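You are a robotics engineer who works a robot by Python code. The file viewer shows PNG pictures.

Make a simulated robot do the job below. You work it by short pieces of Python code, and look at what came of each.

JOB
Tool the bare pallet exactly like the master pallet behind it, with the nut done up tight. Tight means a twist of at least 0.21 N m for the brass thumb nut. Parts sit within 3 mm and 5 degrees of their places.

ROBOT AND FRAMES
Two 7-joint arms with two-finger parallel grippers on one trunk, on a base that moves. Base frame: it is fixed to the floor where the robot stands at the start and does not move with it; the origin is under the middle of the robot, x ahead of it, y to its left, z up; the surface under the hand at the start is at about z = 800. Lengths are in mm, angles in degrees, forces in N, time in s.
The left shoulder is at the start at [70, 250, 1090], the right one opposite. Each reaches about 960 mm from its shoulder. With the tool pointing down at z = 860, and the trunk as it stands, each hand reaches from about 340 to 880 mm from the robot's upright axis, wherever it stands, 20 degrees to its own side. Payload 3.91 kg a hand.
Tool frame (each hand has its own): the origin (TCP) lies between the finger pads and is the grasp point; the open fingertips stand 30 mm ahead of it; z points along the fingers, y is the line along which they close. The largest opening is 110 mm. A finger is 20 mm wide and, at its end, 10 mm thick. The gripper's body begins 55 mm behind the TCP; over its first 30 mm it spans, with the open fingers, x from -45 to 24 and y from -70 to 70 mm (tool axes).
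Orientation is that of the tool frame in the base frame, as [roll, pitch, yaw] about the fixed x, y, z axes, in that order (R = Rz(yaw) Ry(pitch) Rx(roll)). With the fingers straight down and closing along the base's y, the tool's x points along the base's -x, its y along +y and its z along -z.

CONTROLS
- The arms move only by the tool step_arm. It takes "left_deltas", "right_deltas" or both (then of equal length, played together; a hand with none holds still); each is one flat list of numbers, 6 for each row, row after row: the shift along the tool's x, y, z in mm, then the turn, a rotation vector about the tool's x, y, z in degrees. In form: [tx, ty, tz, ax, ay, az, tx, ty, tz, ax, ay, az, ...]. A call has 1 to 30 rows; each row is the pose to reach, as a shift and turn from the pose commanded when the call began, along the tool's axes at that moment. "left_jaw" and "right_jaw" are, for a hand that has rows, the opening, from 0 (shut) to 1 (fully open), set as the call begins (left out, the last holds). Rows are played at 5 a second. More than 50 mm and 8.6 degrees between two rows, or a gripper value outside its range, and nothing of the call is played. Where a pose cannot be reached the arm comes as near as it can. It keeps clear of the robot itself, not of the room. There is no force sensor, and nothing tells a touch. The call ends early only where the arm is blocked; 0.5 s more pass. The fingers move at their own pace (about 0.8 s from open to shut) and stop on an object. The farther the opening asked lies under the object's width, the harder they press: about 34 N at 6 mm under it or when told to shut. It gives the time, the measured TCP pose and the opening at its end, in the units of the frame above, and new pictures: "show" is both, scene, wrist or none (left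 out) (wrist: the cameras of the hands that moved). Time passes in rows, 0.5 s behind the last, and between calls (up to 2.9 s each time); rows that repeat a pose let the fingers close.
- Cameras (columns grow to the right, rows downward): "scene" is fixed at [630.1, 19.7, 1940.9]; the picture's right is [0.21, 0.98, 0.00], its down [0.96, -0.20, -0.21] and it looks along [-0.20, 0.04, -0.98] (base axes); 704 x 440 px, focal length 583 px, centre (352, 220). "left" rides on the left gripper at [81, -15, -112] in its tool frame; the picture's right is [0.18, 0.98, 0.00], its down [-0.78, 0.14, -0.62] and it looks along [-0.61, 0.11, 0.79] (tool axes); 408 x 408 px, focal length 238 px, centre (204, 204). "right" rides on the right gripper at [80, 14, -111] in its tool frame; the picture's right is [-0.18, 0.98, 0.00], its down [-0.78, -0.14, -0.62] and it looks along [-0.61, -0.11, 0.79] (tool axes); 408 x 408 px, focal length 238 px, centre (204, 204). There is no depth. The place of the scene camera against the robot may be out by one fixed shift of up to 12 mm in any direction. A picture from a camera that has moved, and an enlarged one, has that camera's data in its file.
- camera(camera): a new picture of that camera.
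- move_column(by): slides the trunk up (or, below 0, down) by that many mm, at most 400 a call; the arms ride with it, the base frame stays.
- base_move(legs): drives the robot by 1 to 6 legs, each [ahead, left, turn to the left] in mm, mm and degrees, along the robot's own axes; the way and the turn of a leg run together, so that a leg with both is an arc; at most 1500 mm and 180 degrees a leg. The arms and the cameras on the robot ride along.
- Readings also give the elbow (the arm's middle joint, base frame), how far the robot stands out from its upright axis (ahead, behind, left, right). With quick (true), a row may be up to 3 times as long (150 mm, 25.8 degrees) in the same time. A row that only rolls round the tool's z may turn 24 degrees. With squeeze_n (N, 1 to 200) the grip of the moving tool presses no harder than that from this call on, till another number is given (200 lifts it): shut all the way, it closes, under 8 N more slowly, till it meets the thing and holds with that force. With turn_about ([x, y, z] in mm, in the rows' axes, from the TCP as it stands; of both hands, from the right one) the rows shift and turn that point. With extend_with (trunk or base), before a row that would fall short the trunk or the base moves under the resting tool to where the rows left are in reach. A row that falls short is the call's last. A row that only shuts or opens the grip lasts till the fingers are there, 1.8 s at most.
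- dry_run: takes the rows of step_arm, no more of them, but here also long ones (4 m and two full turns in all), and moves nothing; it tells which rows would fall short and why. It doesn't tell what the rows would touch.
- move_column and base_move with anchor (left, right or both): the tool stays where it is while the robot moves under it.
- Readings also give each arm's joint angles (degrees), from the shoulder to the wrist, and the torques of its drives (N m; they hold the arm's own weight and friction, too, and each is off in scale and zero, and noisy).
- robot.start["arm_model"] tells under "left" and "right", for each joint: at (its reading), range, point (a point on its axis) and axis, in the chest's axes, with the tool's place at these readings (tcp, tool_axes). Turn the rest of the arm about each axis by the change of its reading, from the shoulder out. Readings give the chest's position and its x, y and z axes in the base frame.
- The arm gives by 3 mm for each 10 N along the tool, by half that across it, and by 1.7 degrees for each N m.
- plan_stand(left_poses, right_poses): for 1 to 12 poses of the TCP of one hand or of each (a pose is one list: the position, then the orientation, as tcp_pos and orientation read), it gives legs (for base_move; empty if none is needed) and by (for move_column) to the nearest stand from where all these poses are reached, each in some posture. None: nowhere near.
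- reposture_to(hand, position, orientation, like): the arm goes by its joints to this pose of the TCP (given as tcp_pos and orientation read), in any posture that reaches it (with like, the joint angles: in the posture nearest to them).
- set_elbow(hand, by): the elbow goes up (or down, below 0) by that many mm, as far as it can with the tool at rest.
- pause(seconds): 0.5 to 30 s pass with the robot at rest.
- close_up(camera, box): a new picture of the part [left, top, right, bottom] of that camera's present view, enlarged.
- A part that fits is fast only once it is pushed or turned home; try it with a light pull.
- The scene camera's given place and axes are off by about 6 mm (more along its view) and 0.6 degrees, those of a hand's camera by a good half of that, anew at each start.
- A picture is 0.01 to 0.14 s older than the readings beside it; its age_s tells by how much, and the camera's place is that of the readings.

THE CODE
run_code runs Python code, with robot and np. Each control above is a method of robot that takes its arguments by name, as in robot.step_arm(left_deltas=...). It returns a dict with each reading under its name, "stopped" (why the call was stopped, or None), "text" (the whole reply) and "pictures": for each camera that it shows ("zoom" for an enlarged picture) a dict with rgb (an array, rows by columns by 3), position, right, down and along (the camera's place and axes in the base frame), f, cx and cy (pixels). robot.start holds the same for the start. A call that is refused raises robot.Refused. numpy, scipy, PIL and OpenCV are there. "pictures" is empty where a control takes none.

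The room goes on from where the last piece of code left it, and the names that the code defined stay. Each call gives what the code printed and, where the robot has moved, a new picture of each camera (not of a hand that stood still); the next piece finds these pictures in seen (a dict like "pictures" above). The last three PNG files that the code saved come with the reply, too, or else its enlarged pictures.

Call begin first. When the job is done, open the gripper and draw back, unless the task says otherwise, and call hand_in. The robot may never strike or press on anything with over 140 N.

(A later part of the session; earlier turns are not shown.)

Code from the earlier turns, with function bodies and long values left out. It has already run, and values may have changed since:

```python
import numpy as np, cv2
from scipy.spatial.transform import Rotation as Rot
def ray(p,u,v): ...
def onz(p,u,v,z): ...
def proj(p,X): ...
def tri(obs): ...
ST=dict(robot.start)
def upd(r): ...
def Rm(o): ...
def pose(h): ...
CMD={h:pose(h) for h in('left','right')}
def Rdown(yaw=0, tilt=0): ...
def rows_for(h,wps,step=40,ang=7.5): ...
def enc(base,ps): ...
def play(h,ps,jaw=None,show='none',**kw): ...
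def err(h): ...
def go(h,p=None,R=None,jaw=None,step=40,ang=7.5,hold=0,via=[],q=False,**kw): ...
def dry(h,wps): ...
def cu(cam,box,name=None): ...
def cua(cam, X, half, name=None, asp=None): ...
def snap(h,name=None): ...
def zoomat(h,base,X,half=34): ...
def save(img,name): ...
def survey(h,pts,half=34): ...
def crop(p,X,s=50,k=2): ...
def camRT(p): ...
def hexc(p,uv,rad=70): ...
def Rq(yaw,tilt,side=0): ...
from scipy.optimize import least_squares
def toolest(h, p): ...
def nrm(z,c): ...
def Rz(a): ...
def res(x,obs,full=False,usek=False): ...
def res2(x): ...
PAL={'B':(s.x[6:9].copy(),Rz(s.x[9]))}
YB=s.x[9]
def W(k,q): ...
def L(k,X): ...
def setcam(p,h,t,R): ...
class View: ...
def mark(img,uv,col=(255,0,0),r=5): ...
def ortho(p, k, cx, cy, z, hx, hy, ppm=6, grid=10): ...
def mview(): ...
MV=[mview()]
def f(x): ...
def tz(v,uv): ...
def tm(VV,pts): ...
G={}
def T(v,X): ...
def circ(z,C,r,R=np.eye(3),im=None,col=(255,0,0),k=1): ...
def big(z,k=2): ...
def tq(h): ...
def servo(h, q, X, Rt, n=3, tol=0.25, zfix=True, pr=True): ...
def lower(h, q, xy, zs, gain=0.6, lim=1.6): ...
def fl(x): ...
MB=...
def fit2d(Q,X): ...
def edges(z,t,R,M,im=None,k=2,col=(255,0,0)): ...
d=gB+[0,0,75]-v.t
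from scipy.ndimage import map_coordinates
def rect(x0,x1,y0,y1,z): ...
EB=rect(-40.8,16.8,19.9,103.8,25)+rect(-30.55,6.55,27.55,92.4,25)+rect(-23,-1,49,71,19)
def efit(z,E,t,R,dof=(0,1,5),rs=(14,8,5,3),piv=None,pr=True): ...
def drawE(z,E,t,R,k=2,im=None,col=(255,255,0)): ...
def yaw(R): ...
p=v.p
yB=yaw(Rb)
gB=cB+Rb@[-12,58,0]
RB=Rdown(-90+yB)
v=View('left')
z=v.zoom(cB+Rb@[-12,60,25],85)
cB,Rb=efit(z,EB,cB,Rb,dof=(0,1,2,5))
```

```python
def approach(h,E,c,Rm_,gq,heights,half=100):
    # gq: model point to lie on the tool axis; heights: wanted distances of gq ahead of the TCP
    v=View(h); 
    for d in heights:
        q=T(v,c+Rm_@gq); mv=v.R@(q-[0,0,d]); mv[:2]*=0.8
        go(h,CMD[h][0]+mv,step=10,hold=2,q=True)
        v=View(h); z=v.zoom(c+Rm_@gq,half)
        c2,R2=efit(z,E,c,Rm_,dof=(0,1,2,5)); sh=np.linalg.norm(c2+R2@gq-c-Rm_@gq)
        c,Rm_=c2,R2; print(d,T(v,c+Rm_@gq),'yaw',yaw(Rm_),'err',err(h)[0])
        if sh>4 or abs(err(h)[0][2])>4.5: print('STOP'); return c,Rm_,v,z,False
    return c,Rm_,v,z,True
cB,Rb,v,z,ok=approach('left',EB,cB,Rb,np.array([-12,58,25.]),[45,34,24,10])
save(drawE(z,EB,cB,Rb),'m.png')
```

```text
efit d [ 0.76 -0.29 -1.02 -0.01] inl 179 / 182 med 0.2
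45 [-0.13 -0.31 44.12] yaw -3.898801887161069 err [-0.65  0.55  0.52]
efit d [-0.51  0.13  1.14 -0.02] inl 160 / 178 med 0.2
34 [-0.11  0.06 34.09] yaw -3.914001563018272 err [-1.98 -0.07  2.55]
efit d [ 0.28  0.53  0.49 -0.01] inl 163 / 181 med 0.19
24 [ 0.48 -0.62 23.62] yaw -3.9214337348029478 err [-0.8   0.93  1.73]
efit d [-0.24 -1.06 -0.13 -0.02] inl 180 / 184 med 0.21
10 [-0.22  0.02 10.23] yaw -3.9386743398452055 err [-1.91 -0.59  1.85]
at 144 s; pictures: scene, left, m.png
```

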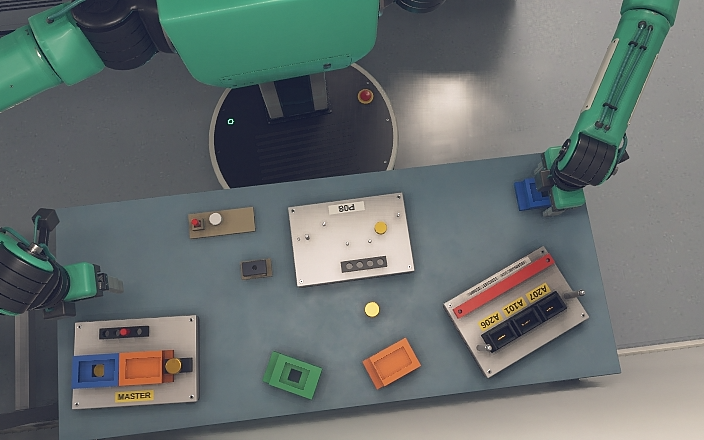

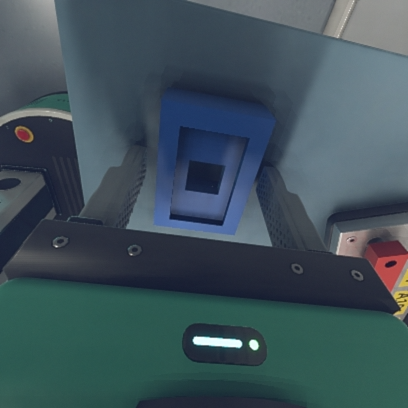

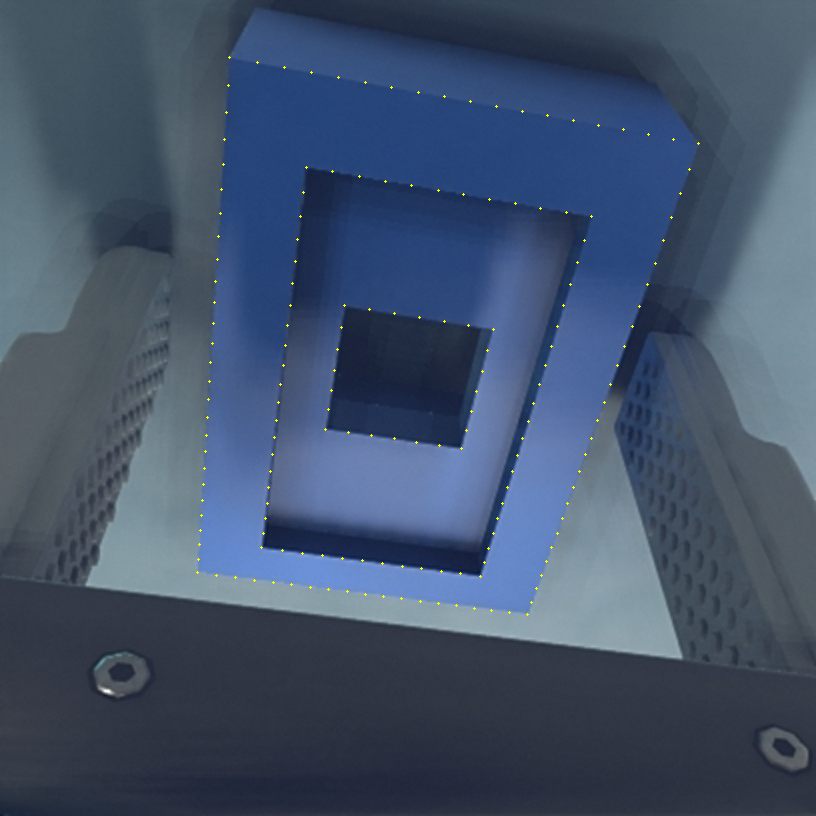

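```python
hb=(T(v,cB),v.R.T@Rb)
go('left',jaw=0,hold=5)
go('left',CMD['left'][0]+[0,0,15],step=8,q=True)
go('left',CMD['left'][0]+[0,0,75],step=25,hold=2)
def inhand(v,E,hb,gq,half=100,dof=(0,1,2,3,4,5),rs=(10,6,4,3),pr=True):
    c,R=v.t+v.R@hb[0],v.R@hb[1]; z=v.zoom(c+R@gq,half)
    c,R=efit(z,E,c,R,dof=dof,rs=rs,pr=pr); return (T(v,c),v.R.T@R),z,c,R
gqB=np.array([-12,58,25.])
v=View('left'); hb,z,c,R=inhand(v,EB,hb,gqB); print(hb[0]+hb[1]@gqB,Rot.from_matrix(R).as_euler('xyz',degrees=True))
save(drawE(z,EB,c,R),'m.png')
```

```text
left at [417.7 454.1 836.2] err [-2.01 -0.69  1.95] [-0.09  0.21  0.05] open 57.3 t 146.0
left at [416.3 453.9 926.2] err [-3.41 -0.89  1.95] [-0.08  0.31  0.15] open 57.3 t 147.9
efit d [ 0.37 -0.21 -0.05  0.21 -0.06  0.07] inl 169 / 186 med 0.2
[-0.44  0.39 10.3 ] [ 0.18  0.11 -3.8 ]
at 148 s; pictures: scene, left, m.png
```

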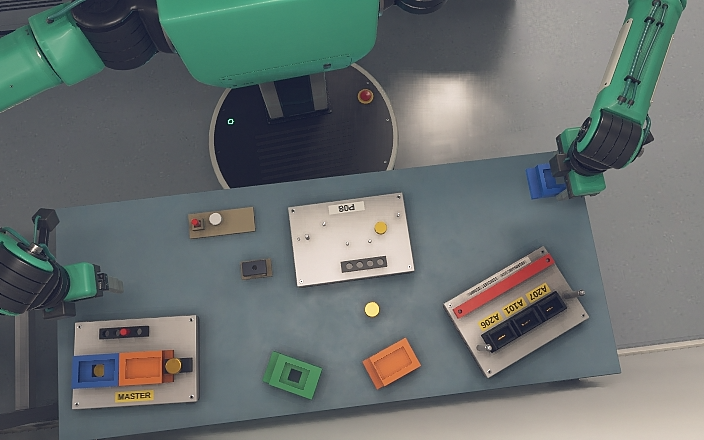

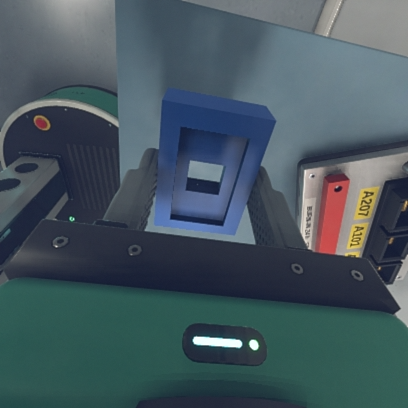

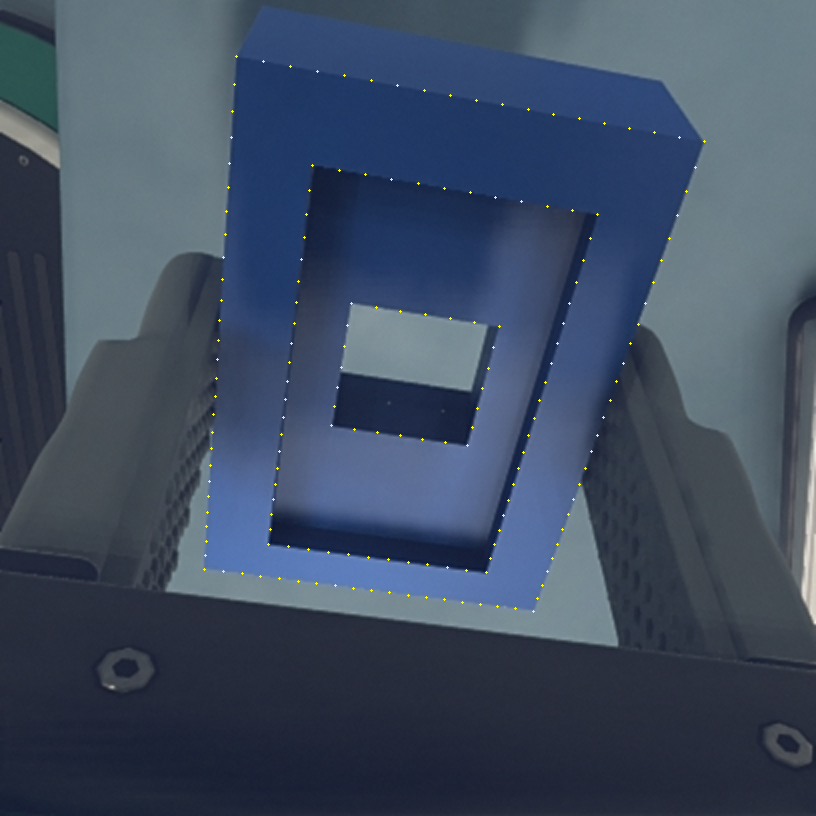

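```python
Rt=PAL['B'][1]@hb[1].T
qB=hb[0]+hb[1]@np.array([-12,60,0.])
tgB=W('B',[-12,60,0])
go('left',tgB+[0,0,70]-Rt@qB,Rt,step=30,hold=2)
v=View('left','B')
save(circ(v.zoom(W('B',[-12,60,8]),50),W('B',[-12,60,8]),12),'m2.png')
go('left',CMD['left'][0]+(tgB+[0,0,18]-v.t-v.R@qB),Rt,step=12,hold=2)
v=servo('left',qB,tgB+[0,0,16],Rt)
hb,z,c,R=inhand(v,EB,hb,gqB); print(L('B',c+R@[-12,60,0]),Rot.from_matrix(PAL['B'][1].T@R).as_euler('xyz',degrees=True))
save(drawE(z,EB,c,R),'m.png')
```

```text
left at [425.1 116.3 928.4] err [-2.29 -0.04  1.15] [0.25 0.12 0.1 ] open 57.3 t 151.8
lock 2 d [ 0.53  0.75  0.64  0.01 -0.01  0.05] res 0.11649624167469597 tcp-cmd [-1.36  0.97  1.61]
left at [427.1 115.8 874.6] err [-1.71  0.59  0.96] [0.25 0.12 0.1 ] open 57.3 t 153.3
 servo n 2 at [-12.44  59.53  18.06] e [ 0.48  0.44 -2.06] er [-0.25 -0.15 -0.09]
 servo n 2 at [-11.25  59.93  16.04] e [-0.75  0.12 -0.04] er [-0.27 -0.11 -0.09]
 servo n 2 at [-12.3   60.51  16.02] e [ 0.27 -0.53 -0.02] er [-0.27 -0.13 -0.06]
 servo n 2 at [-12.23  60.52  15.99] e [ 0.19 -0.53  0.01] er [-0.27 -0.13 -0.07]
efit d [ 0.03 -0.04 -0.1   0.01  0.09  0.01] inl 183 / 183 med 0.23
[-12.24  60.48  15.88] [0.26 0.23 0.09]
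at 155 s; pictures: scene, left, m2.png, m.png
```

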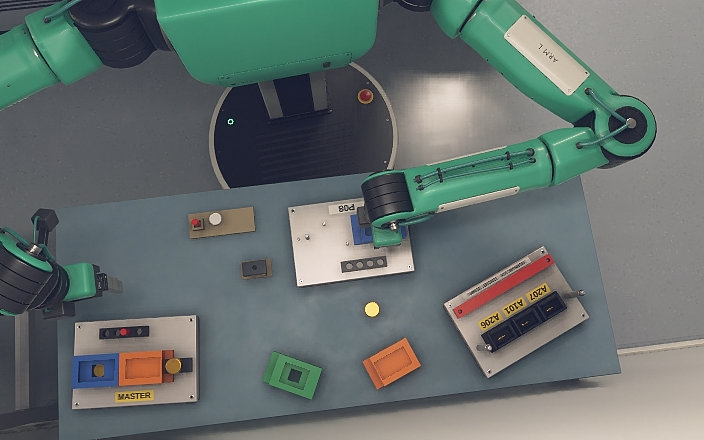

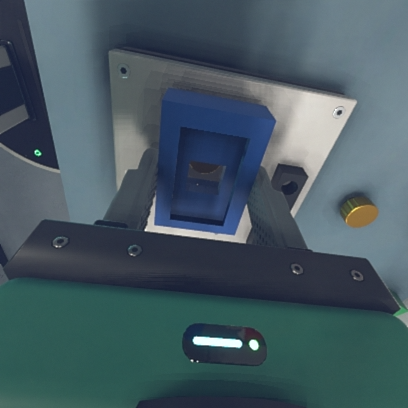

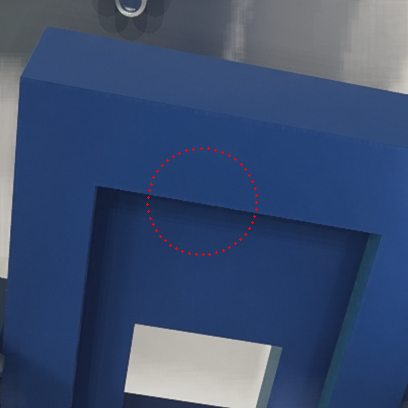

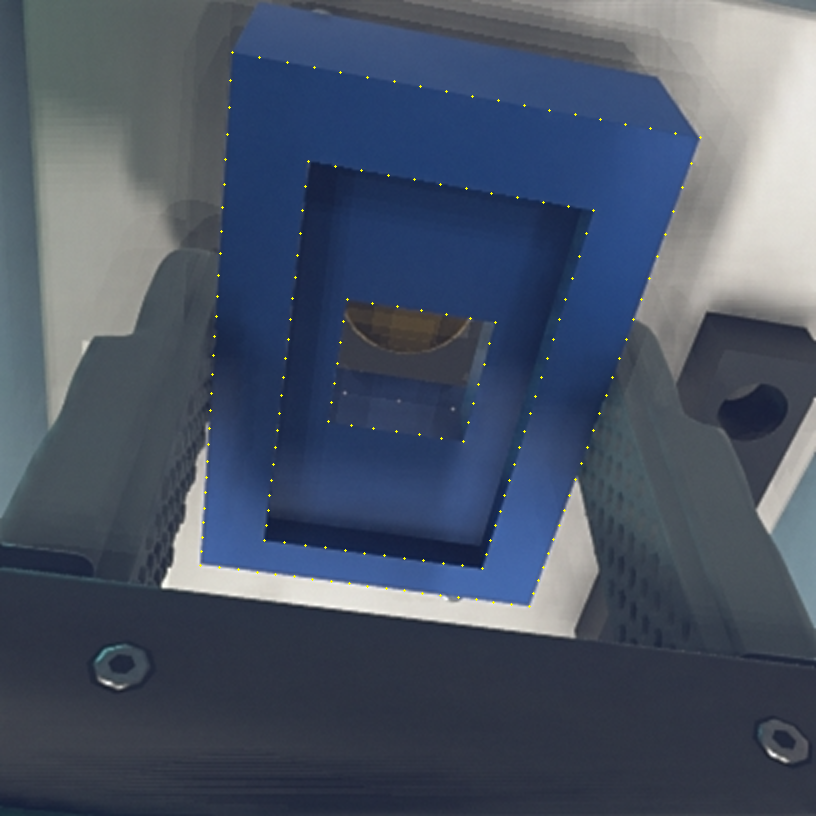

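```python
v=lower('left',qB,(-12,60),[13.5,11.5,9.5,7,4,1.5,-0.7],gain=0.5)
hb2,z,c,R=inhand(v,EB,hb,gqB); print(L('B',c+R@[-12,60,0]),Rot.from_matrix(PAL['B'][1].T@R).as_euler('xyz',degrees=True))
save(drawE(z,EB,c,R),'m.png')
```

```text
want 13.5 at [-12.13  60.04  13.79] n 2 rot [0.25 0.13 0.26] tq [23.16  0.53 11.83  1.03 -0.17 -0.03  0.06] 57.3
 want 11.5 at [-12.13  59.84  12.16] n 2 rot [0.23 0.   0.3 ] tq [22.36  0.53 11.35  1.15 -0.09  0.18  0.07] 57.3
 want 9.5 at [-12.01  60.14   9.12] n 2 rot [0.33 0.12 0.23] tq [23.26 -0.01 11.82  1.21 -0.3   0.23  0.06] 57.3
 want 7 at [-12.1   60.14   7.05] n 2 rot [0.35 0.1  0.23] tq [23.09 -0.21 11.96  1.03 -0.23  0.34  0.1 ] 57.3
 want 4 at [-11.69  60.14   4.02] n 2 rot [0.43 0.18 0.2 ] tq [22.99  0.06 12.4   0.74 -0.56  0.49  0.07] 57.3
 want 1.5 at [-11.69  60.16   1.59] n 2 rot [0.37 0.16 0.21] tq [22.48 -0.25 11.87  1.07 -0.27  0.44  0.1 ] 57.3
 want -0.7 at [-11.67  60.13   0.79] n 2 rot [0.26 0.02 0.2 ] tq [21.28  0.12 10.71  1.17 -0.16  0.6  -0.04] 57.3
efit d [-0.01  0.03  0.02  0.06  0.01 -0.  ] inl 183 / 184 med 0.22
[-11.69  60.15   0.71] [0.32 0.13 0.03]
at 160 s; pictures: scene, left, m.png
```

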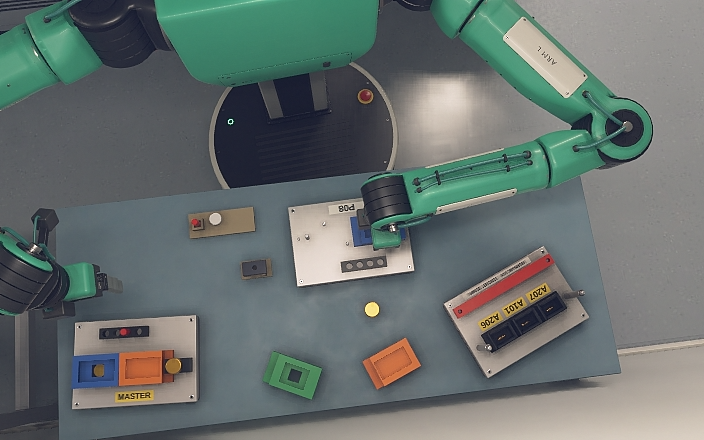

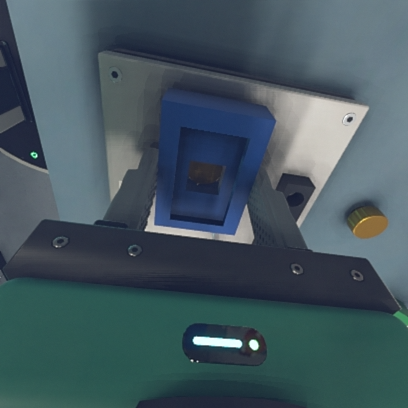

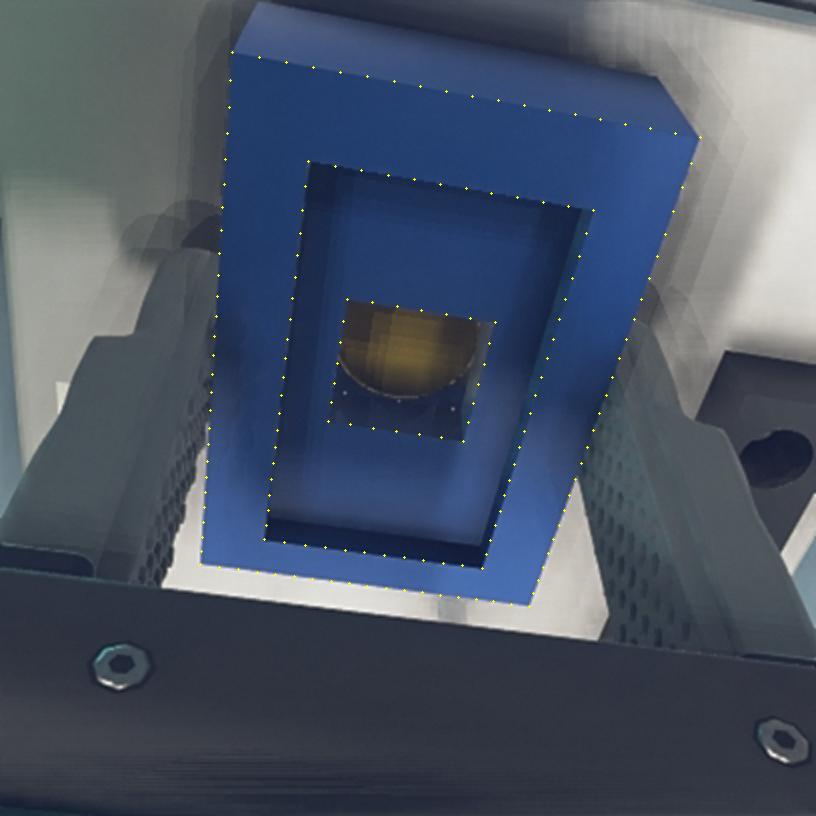

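```python
v=lower('left',qB,(-11.8,60.1),[-1.2],gain=0.3)
go('left',CMD['left'][0]+[0,0,2],q=True)
go('left',jaw=72/110,hold=3,q=True)
go('left',CMD['left'][0]+[0,0,30],step=10,q=True)
go('left',CMD['left'][0]+[0,0,40],hold=2)
v=View('left','B'); z=v.zoom(W('B',[-12,58,20]),85)
c,R=efit(z,EB,PAL['B'][0],PAL['B'][1],dof=range(6)); print(L('B',c+R@[-12,60,0]),Rot.from_matrix(PAL['B'][1].T@R).as_euler('xyz',degrees=True))
save(drawE(z,EB,*PAL['B']),'m.png')
```

```text
want -1.2 at [-11.66  60.12   0.83] n 2 rot [0.18 0.02 0.2 ] tq [18.13  0.08  9.1   0.95 -0.59  1.27  0.05] 57.2
contact
left at [427.4 113.9 926.2] err [-1.32 -0.85  1.15] [0.14 0.03 0.09] open 72.4 t 164.9
lock 2 d [-0.12  0.32  0.81  0.01  0.    0.03] res 0.08300334732754777 tcp-cmd [-2.17  0.1   2.39]
efit d [0.19 0.1  1.2  0.52 0.08 0.02] inl 186 / 186 med 0.18
[-11.84  60.31   1.2 ] [0.52 0.08 0.02]
at 165 s; pictures: scene, left, m.png
```

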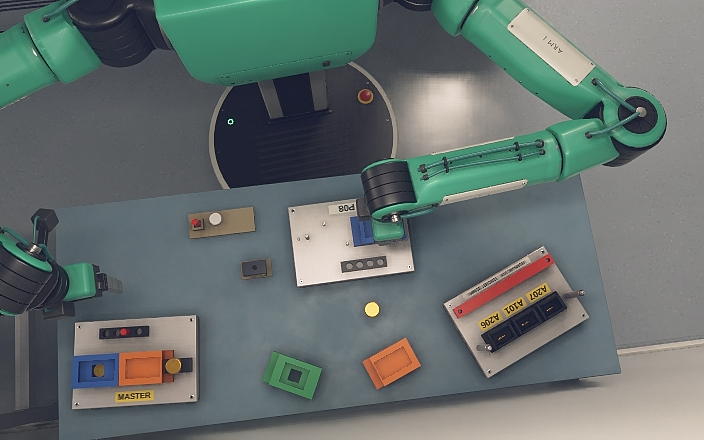

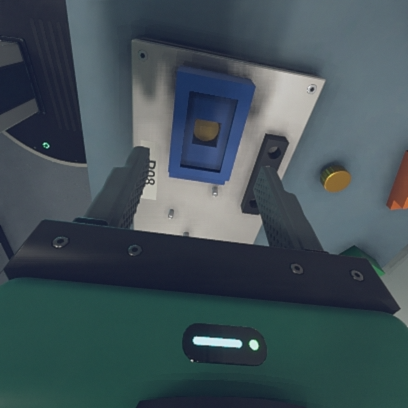

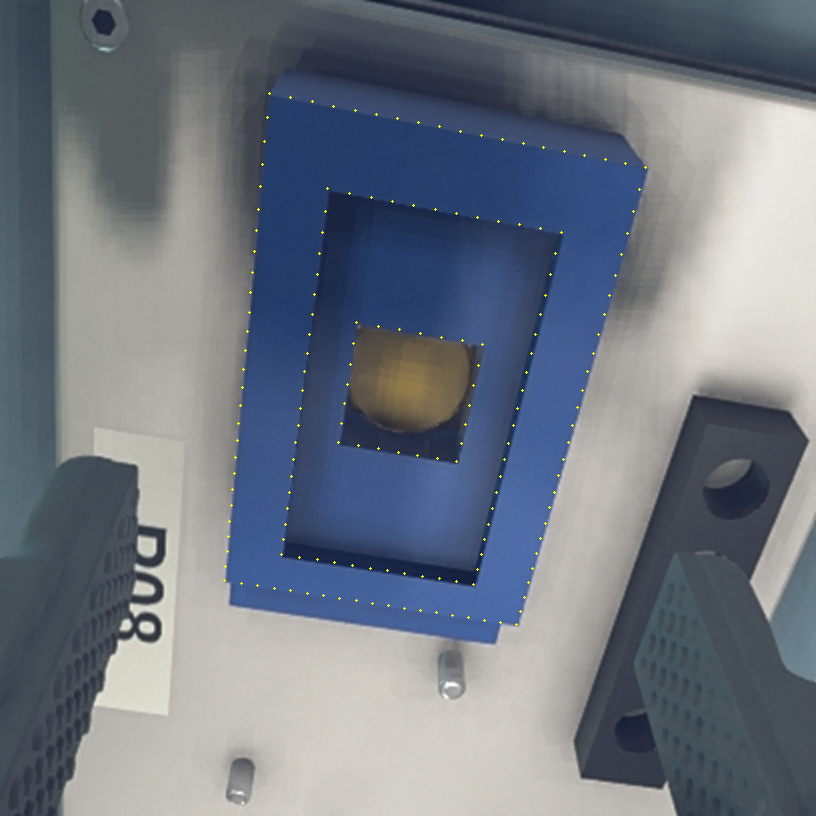

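```python
go('left',[500,400,1080],Rdown(0),via=[(CMD['left'][0]+[0,0,80],CMD['left'][1])],ang=8)
EO=rect(-40.7,16.9,-57.9,19.4,25)+rect(-29.55,5.55,-55.4,7.55,25)
for v in MV:
    for E,k in((EB,'b'),(EO,'o')):
        c,R=efit(v.c(v.z[k]),E,*PAL['M'],dof=(0,1,2,5),rs=(6,4,3))
go('right',[390,100,915],Rdown(YB,35),via=[([450,-100,1020],Rdown(0)),([400,100,980],Rdown(YB,25))],hold=3,ang=8,jaw=1)
v=View('right','B'); z=v.zoom(W('B',[-25,55,10]),75)
c,R=efit(z,EB,*PAL['B'],dof=(0,1,2,5),rs=(8,4,3))
save(drawE(z,EB,*PAL['B']),'m.png')
z=v.zoom(W('B',[-41,25,5]),34); save(big(z),'m2.png')
```

```text
left at [ 498.8  400.6 1082.2] err [-1.2  0.6  2.2] [-0.  -0.1 -0.1] open 72.4 t 168.8
efit d [ 0.61 -0.45  2.01 -0.01] inl 167 / 180 med 0.13
efit d [ 0.06 -0.08  0.35 -0.04] inl 132 / 150 med 0.17
efit d [-0.46 -0.23  1.55 -0.01] inl 166 / 166 med 0.13
efit d [-0.15 -0.07  0.3  -0.03] inl 137 / 143 med 0.21
right at [391.3  98.2 914.5] err [ 1.3 -1.8 -0.5] [ 0.24 -0.12  0.04] open 109.9 t 173.6
lock 2 d [-1.4  -0.03 -0.31 -0.    0.   -0.04] res 0.18359930838988703 tcp-cmd [-0.41 -1.28 -0.02]
efit d [-0.42 -0.38  0.68  0.  ] inl 176 / 186 med 0.18
at 174 s; pictures: scene, right, left, m.png, m2.png
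```

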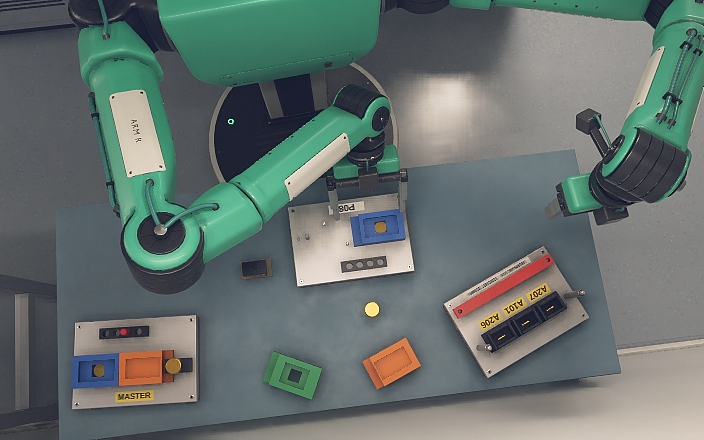

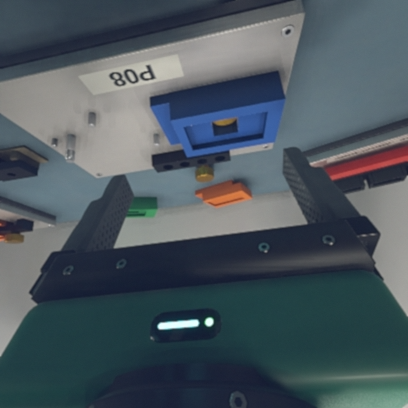

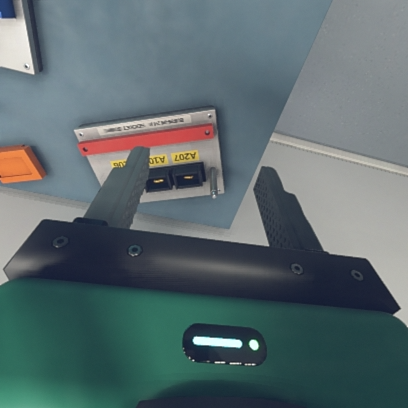

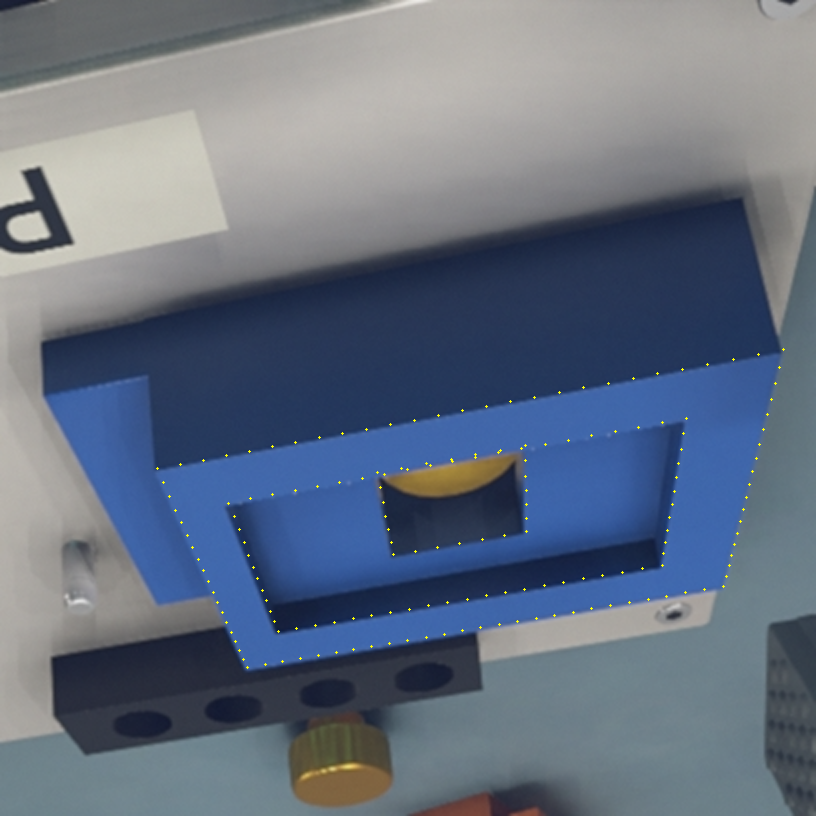

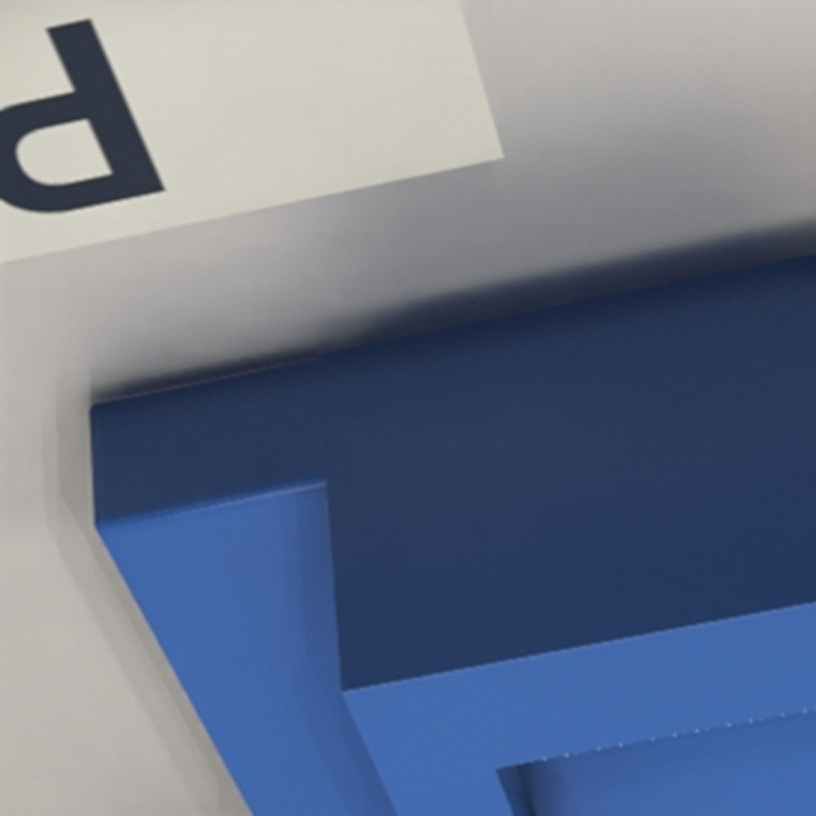

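```python
cO,yO,loc=fit2d([[16.9,19.4,25],[16.9,-57.9,25],[-40.7,-57.9,25],[-40.7,19.4,25]],[G[k] for k in('opp','opm','omm','omp')]); Ro=Rz(yO)
gqO=np.array([-12,-26,25.]); gO=cO+Ro@gqO; print(gO,yO)
RO=Rdown(-270+yO)
wp=[([450,80,980],Rdown(0)),([560,80,980],Rdown(-90)),([640,80,970],Rdown(-180)),(gO+[0,0,110],RO)]
dry('right',wp+[(gO+[0,0,10],RO),(gO+[0,0,100],RO),(W('B',[-12,-26,110]),Rdown(-270+YB)),(W('B',[-12,-26,35]),Rdown(-270+YB))])
```

```text
[682.23  84.88 825.36] 16.70607226435695
right hand would fall short: row 4, 5, 6, 7 (row 4: joint 7 at its end (1 is at the shoulder); short by 10.0 mm and 49.0 degrees; another posture of the arm reaches the last pose; with extend_with the robot looks for a place from which the rows are in reach)
at 174 s; pictures: scene
```

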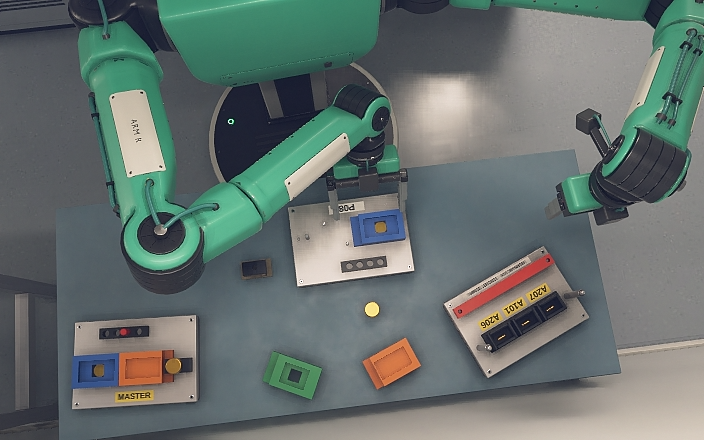

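```python
go('right',[450,80,990],Rdown(0),ang=8,q=True)
go('right',[600,80,980],Rdown(-130),ang=8)
print(ST['right_joint angles'])
dry('right',[(gO+[0,0,110],RO),(gO+[0,0,10],RO),(gO+[0,0,100],RO),(W('B',[-12,-26,110]),Rdown(-270+YB)),(W('B',[-12,-26,35]),Rdown(-270+YB))])
```

```text
right at [600.2  78.8 981.6] err [ 0.2 -1.2  1.6] [-0.09  0.21 -0.3 ] open 109.9 t 178.8
[100.5, 5.6, -94.7, 78.3, -79.1, 88.5, 22.4]
every row is in reach
at 179 s; pictures: scene, right
```

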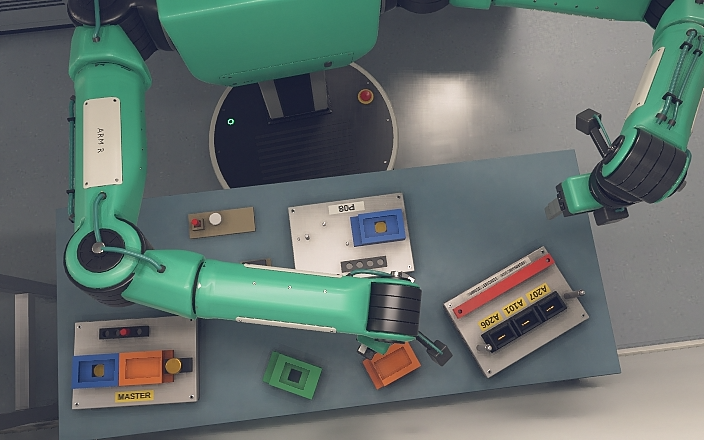

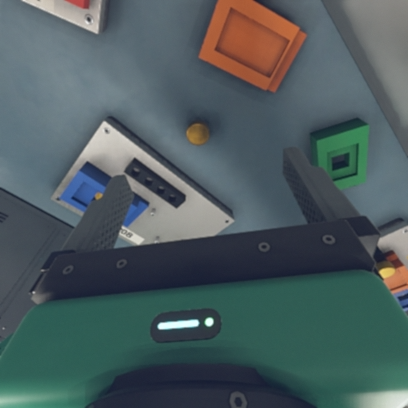

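```python
go('right',gO+[0,0,110],RO,ang=8,jaw=76/110,q=True)
go('right',gO+[0,0,65],RO,step=20,hold=2)
v=View('right'); z=v.zoom(gO,85)
cO,Ro=efit(z,EO,cO,Ro,dof=(0,1,2,5)); print(T(v,cO+Ro@gqO),yaw(Ro),ST['right_joint angles'])
save(drawE(z,EO,cO,Ro),'m2.png')
if np.hypot(*T(v,cO+Ro@gqO)[:2])<4:
    cO,Ro,v,z,ok=approach('right',EO,cO,Ro,gqO,[45,34,24,10])
    save(drawE(z,EO,cO,Ro),'m.png')
```

```text
right at [682.7  84.7 890.7] err [ 0.47 -0.18  0.34] [ 0.29  0.09 -0.21] open 75.9 t 183.6
efit d [0.09 0.34 0.94 0.03] inl 141 / 148 med 0.18
[ 0.08  0.78 64.29] 16.731353053922625 [96.0, -1.9, -105.2, 57.9, -76.5, 79.9, 131.1]
efit d [-0.34 -0.65 -0.56 -0.02] inl 140 / 150 med 0.19
45 [-1.28  0.29 45.52] yaw 16.716006699194452 err [ 0.78 -1.71  0.42]
efit d [-0.43  0.68 -0.3   0.02] inl 137 / 149 med 0.16
34 [-0.79  0.17 33.95] yaw 16.733427830621046 err [ 0.61 -1.97  0.73]
efit d [-0.44  0.39  0.16  0.05] inl 132 / 148 med 0.2
24 [-0.25  0.1  24.47] yaw 16.780792661008057 err [-0.27 -1.47  1.38]
efit d [ 0.3  -0.24 -0.25 -0.04] inl 122 / 150 med 0.27
10 [ 0.57 -0.73 10.27] yaw 16.741723819257903 err [-0.12 -0.89  0.04]
at 187 s; pictures: scene, right, m2.png, m.png
```

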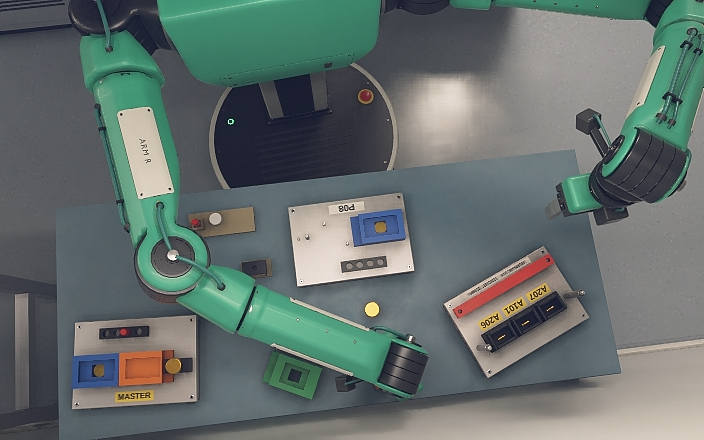

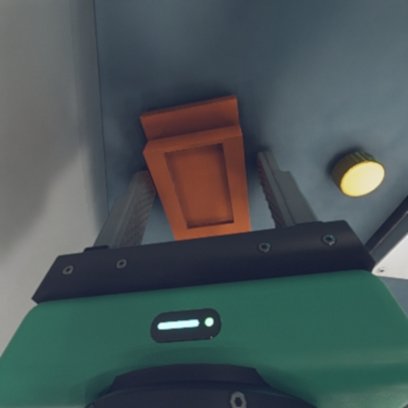

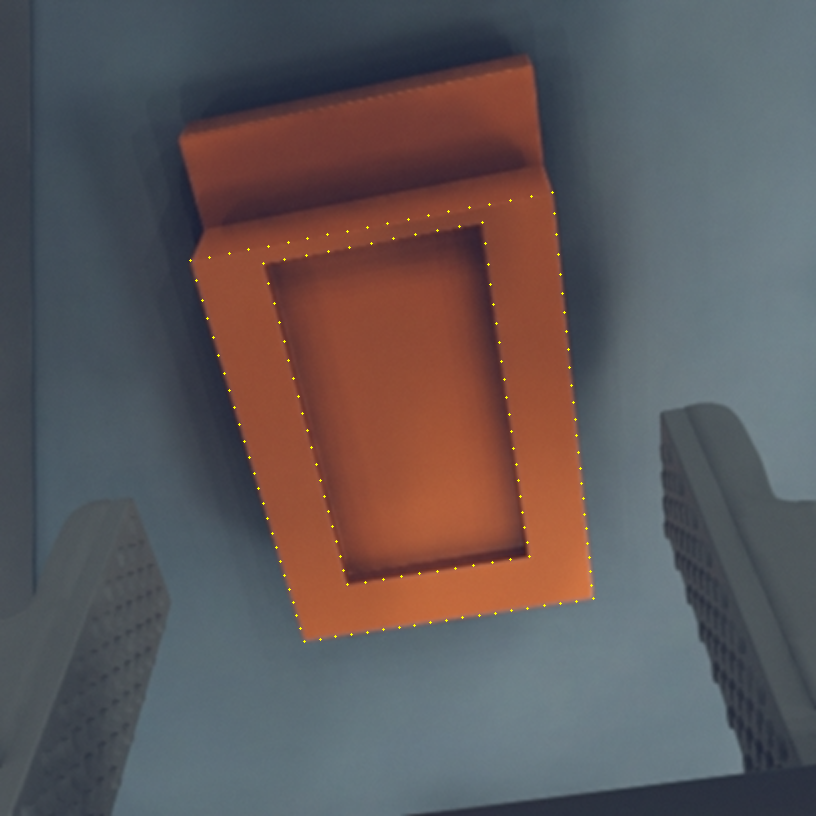

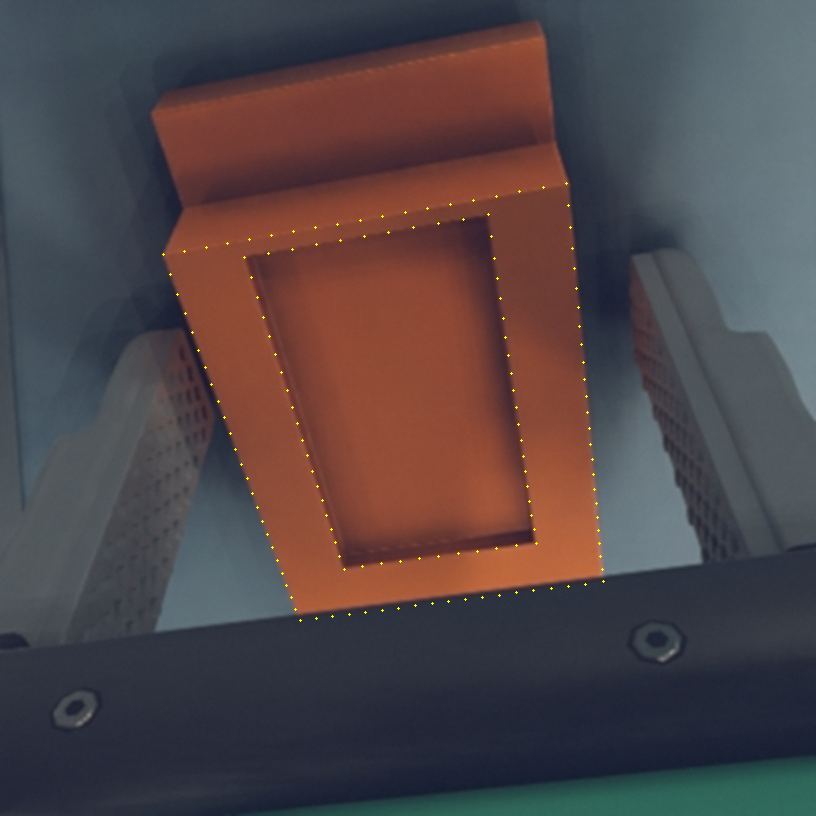

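```python
EO2=[e for i,e in enumerate(EO) if i!=1]
ho=(T(v,cO),v.R.T@Ro)
go('right',jaw=0,hold=5,squeeze_n=34)
go('right',CMD['right'][0]+[0,0,15],step=8,q=True)
go('right',CMD['right'][0]+[0,0,85],step=25,hold=2)
v=View('right'); ho,z,c,R=inhand(v,EO2,ho,gqO); print(ho[0]+ho[1]@gqO,Rot.from_matrix(R).as_euler('xyz',degrees=True))
ho,z,c,R=inhand(v,EO2,ho,gqO,rs=(4,3)); print(ho[0]+ho[1]@gqO,Rot.from_matrix(R).as_euler('xyz',degrees=True))
save(drawE(z,EO2,c,R),'m.png')
```

```text
right at [682.4  85.3 835.6] err [ 1.78 -1.19  0.44] [ 0.29  0.09 -0.21] open 57.2 t 188.7
right at [682.7  86.3 935.5] err [ 2.08 -0.19  0.34] [ 0.26  0.18 -0.21] open 57.2 t 190.8
efit d [-0.97 -0.01 -0.03 -0.34  0.16 -0.08] inl 127 / 131 med 0.2
[ 0.57  0.25 10.29] [-0.37  0.32 16.73]
efit d [-0.02 -0.01  0.02 -0.01 -0.09 -0.  ] inl 125 / 131 med 0.22
[ 0.58  0.27 10.29] [-0.38  0.23 16.72]
at 191 s; pictures: scene, right, m.png
```

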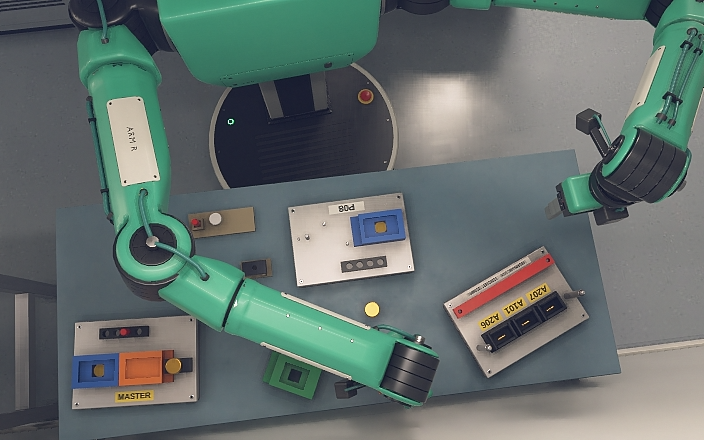

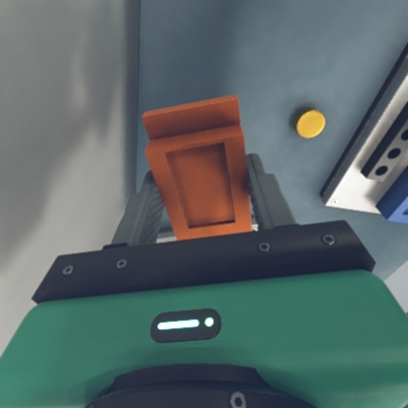

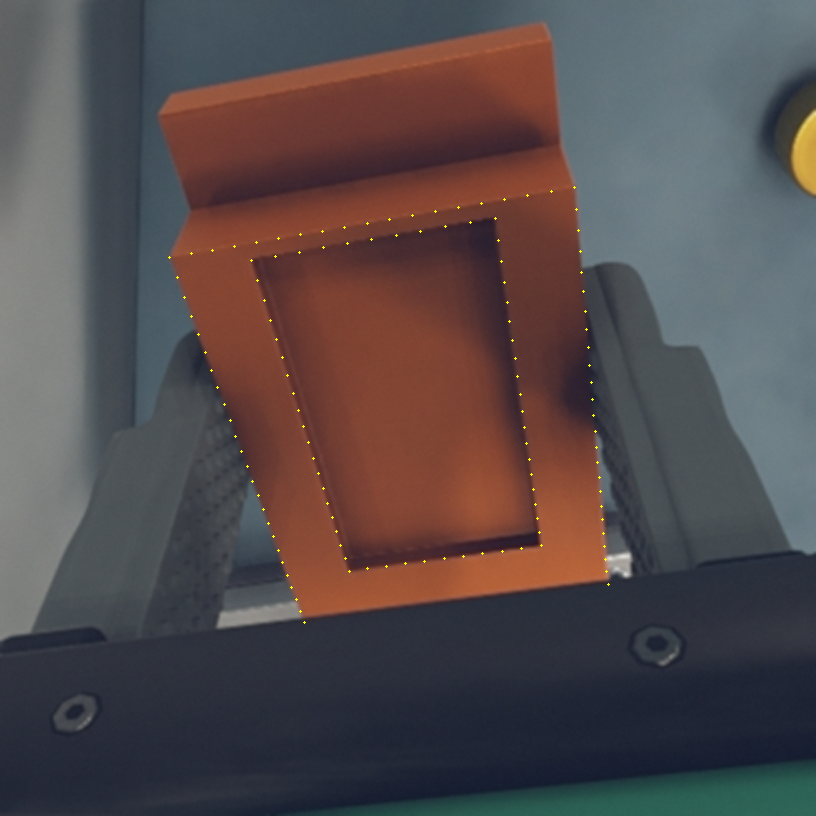

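```python
Rt=PAL['B'][1]@ho[1].T
qO=ho[0]+ho[1]@np.array([-12,-26,0.]); tgO=W('B',[-12,-26.8,0])
go('right',tgO+[0,0,75]-Rt@qO,Rt,step=30,hold=2)
v=View('right','B'); print(ST['right_joint angles'])
if len(v.ob)>=2:
    go('right',CMD['right'][0]+(tgO+[0,0,30]-v.t-v.R@qO),Rt,step=12,hold=2)
    v=servo('right',qO,tgO+[0,0,28],Rt,n=2)
    ho,z,c,R=inhand(v,EO2,ho,gqO); print(L('B',c+R@[-12,-26,0]),Rot.from_matrix(PAL['B'][1].T@R).as_euler('xyz',degrees=True))
    save(drawE(z,EO2,c,R),'m.png')
```

```text
right at [422.   31.5 931.7] err [-0.28 -0.18 -0.55] [-0.04  0.   -0.03] open 57.2 t 193.4
lock 3 d [ 0.01 -0.05 -0.28  0.02  0.01 -0.13] res 0.3020021525800871 tcp-cmd [ 0.47  0.09 -1.01]
[136.6, -1.5, -131.7, 115.4, -47.8, 41.7, 173.1]
right at [422.8  30.4 888.5] err [ 0.95 -1.22  0.24] [-0.04  0.   -0.03] open 57.2 t 194.9
 servo n 2 at [-11.62 -27.82  30.85] e [-0.31  1.04 -2.85] er [ 0.08 -0.06  0.12]
 servo n 2 at [-11.77 -27.4   28.25] e [-0.19  0.61 -0.25] er [-0.   -0.1   0.12]
 servo n 2 at [-12.05 -26.49  27.96] e [ 0.03 -0.31  0.04] er [ 0.07 -0.07  0.13]
efit d [ 0.08 -0.19  0.16 -0.12  0.96 -0.05] inl 121 / 131 med 0.18
[-12.39 -26.73  28.19] [-0.2   1.03 -0.18]
at 196 s; pictures: scene, right, m.png
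```

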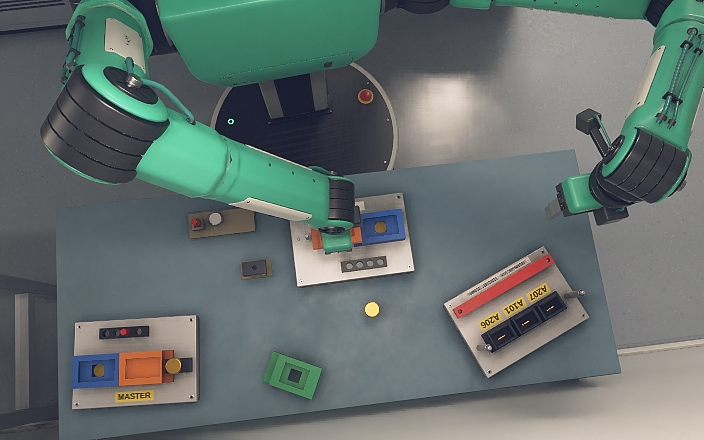

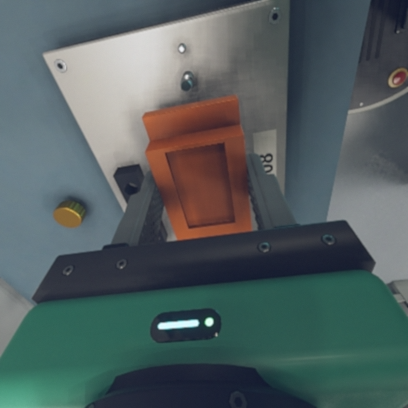

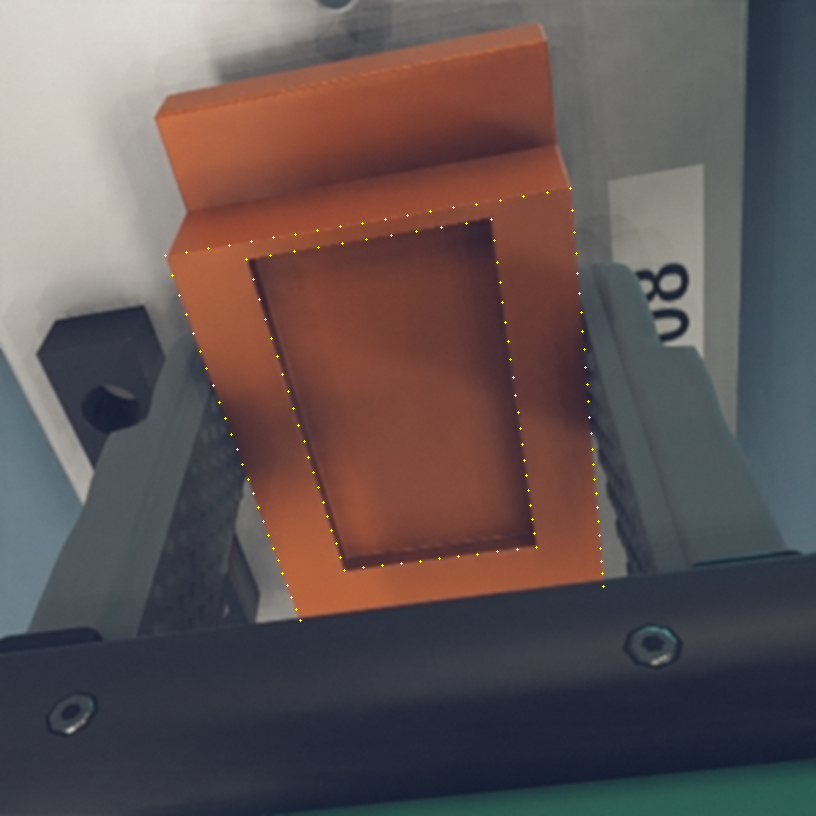

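```python
v=lower('right',qO,(-12,-26.7),[23,19,16,13.5],gain=0.6)
if abs(L('B',v.t+v.R@qO)[2]-13.5)<1.6:
    v=lower('right',qO,(-12,-26.1),[12,10,7.5,4.5,1.5,-0.7,-2],gain=0.5)
ho2,z,c,R=inhand(v,EO2,ho,gqO); print(L('B',c+R@[-12,-26,0]),Rot.from_matrix(PAL['B'][1].T@R).as_euler('xyz',degrees=True))
save(drawE(z,EO2,c,R),'m.png')
```

```text
want 23 at [-12.29 -26.58  23.11] n 2 rot [-0.09  0.12 -0.3 ] tq [20.55  9.88  4.7  -4.32 -0.37  0.11  0.74] 57.2
 want 19 at [-11.84 -26.6   19.56] n 2 rot [-0.11  0.03 -0.3 ] tq [19.57  9.38  3.71 -5.16 -0.64  0.1   0.65] 57.2
 want 16 at [-12.21 -26.41  16.29] n 2 rot [-0.09  0.04 -0.32] tq [20.75  9.89  5.51 -3.4  -0.54  0.21  0.65] 57.2
 want 13.5 at [-11.41 -26.55  14.09] n 2 rot [-0.07  0.09 -0.32] tq [19.72  9.62  3.87 -3.43 -0.58  0.15  0.7 ] 57.2
 want 12 at [-11.79 -26.46  11.31] n 2 rot [-0.06  0.09 -0.31] tq [20.67 10.4   4.73 -3.76 -0.53  0.08  0.55] 57.2
 want 10 at [-12.09 -26.43   9.96] n 2 rot [-0.07  0.07 -0.3 ] tq [20.67 10.43  4.22 -4.55 -0.49  0.28  0.67] 57.2
 want 7.5 at [-12.3  -25.9    6.53] n 2 rot [-0.19  0.13 -0.27] tq [21.41  9.57  4.71 -5.03 -0.67 -0.35  0.66] 57.2
 want 4.5 at [-12.4  -25.89   4.15] n 2 rot [-0.15  0.06 -0.26] tq [20.84 11.43  5.7  -3.5  -0.57 -0.1   0.73] 57.2
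 want 1.5 at [-12.48 -25.91   0.92] n 2 rot [-0.01  0.09 -0.28] tq [20.79 11.04  5.13 -3.05 -0.47 -0.05  0.71] 57.2
 want -0.7 at [-12.08 -26.03   0.28] n 2 rot [-0.23  0.   -0.09] tq [18.27  9.    3.66 -4.53 -0.87  0.1   0.58] 57.2
 want -2 at [-11.88 -26.08   0.27] n 2 rot [-0.25 -0.   -0.03] tq [16.85  9.51  3.71 -3.91 -0.82  0.42  0.49] 57.2
contact
efit d [-0.05 -0.08  0.04 -0.02 -0.03 -0.02] inl 120 / 131 med 0.2
[-12.25 -26.4    0.55] [-0.4   0.91  0.09]
at 204 s; pictures: scene, right, m.png
```

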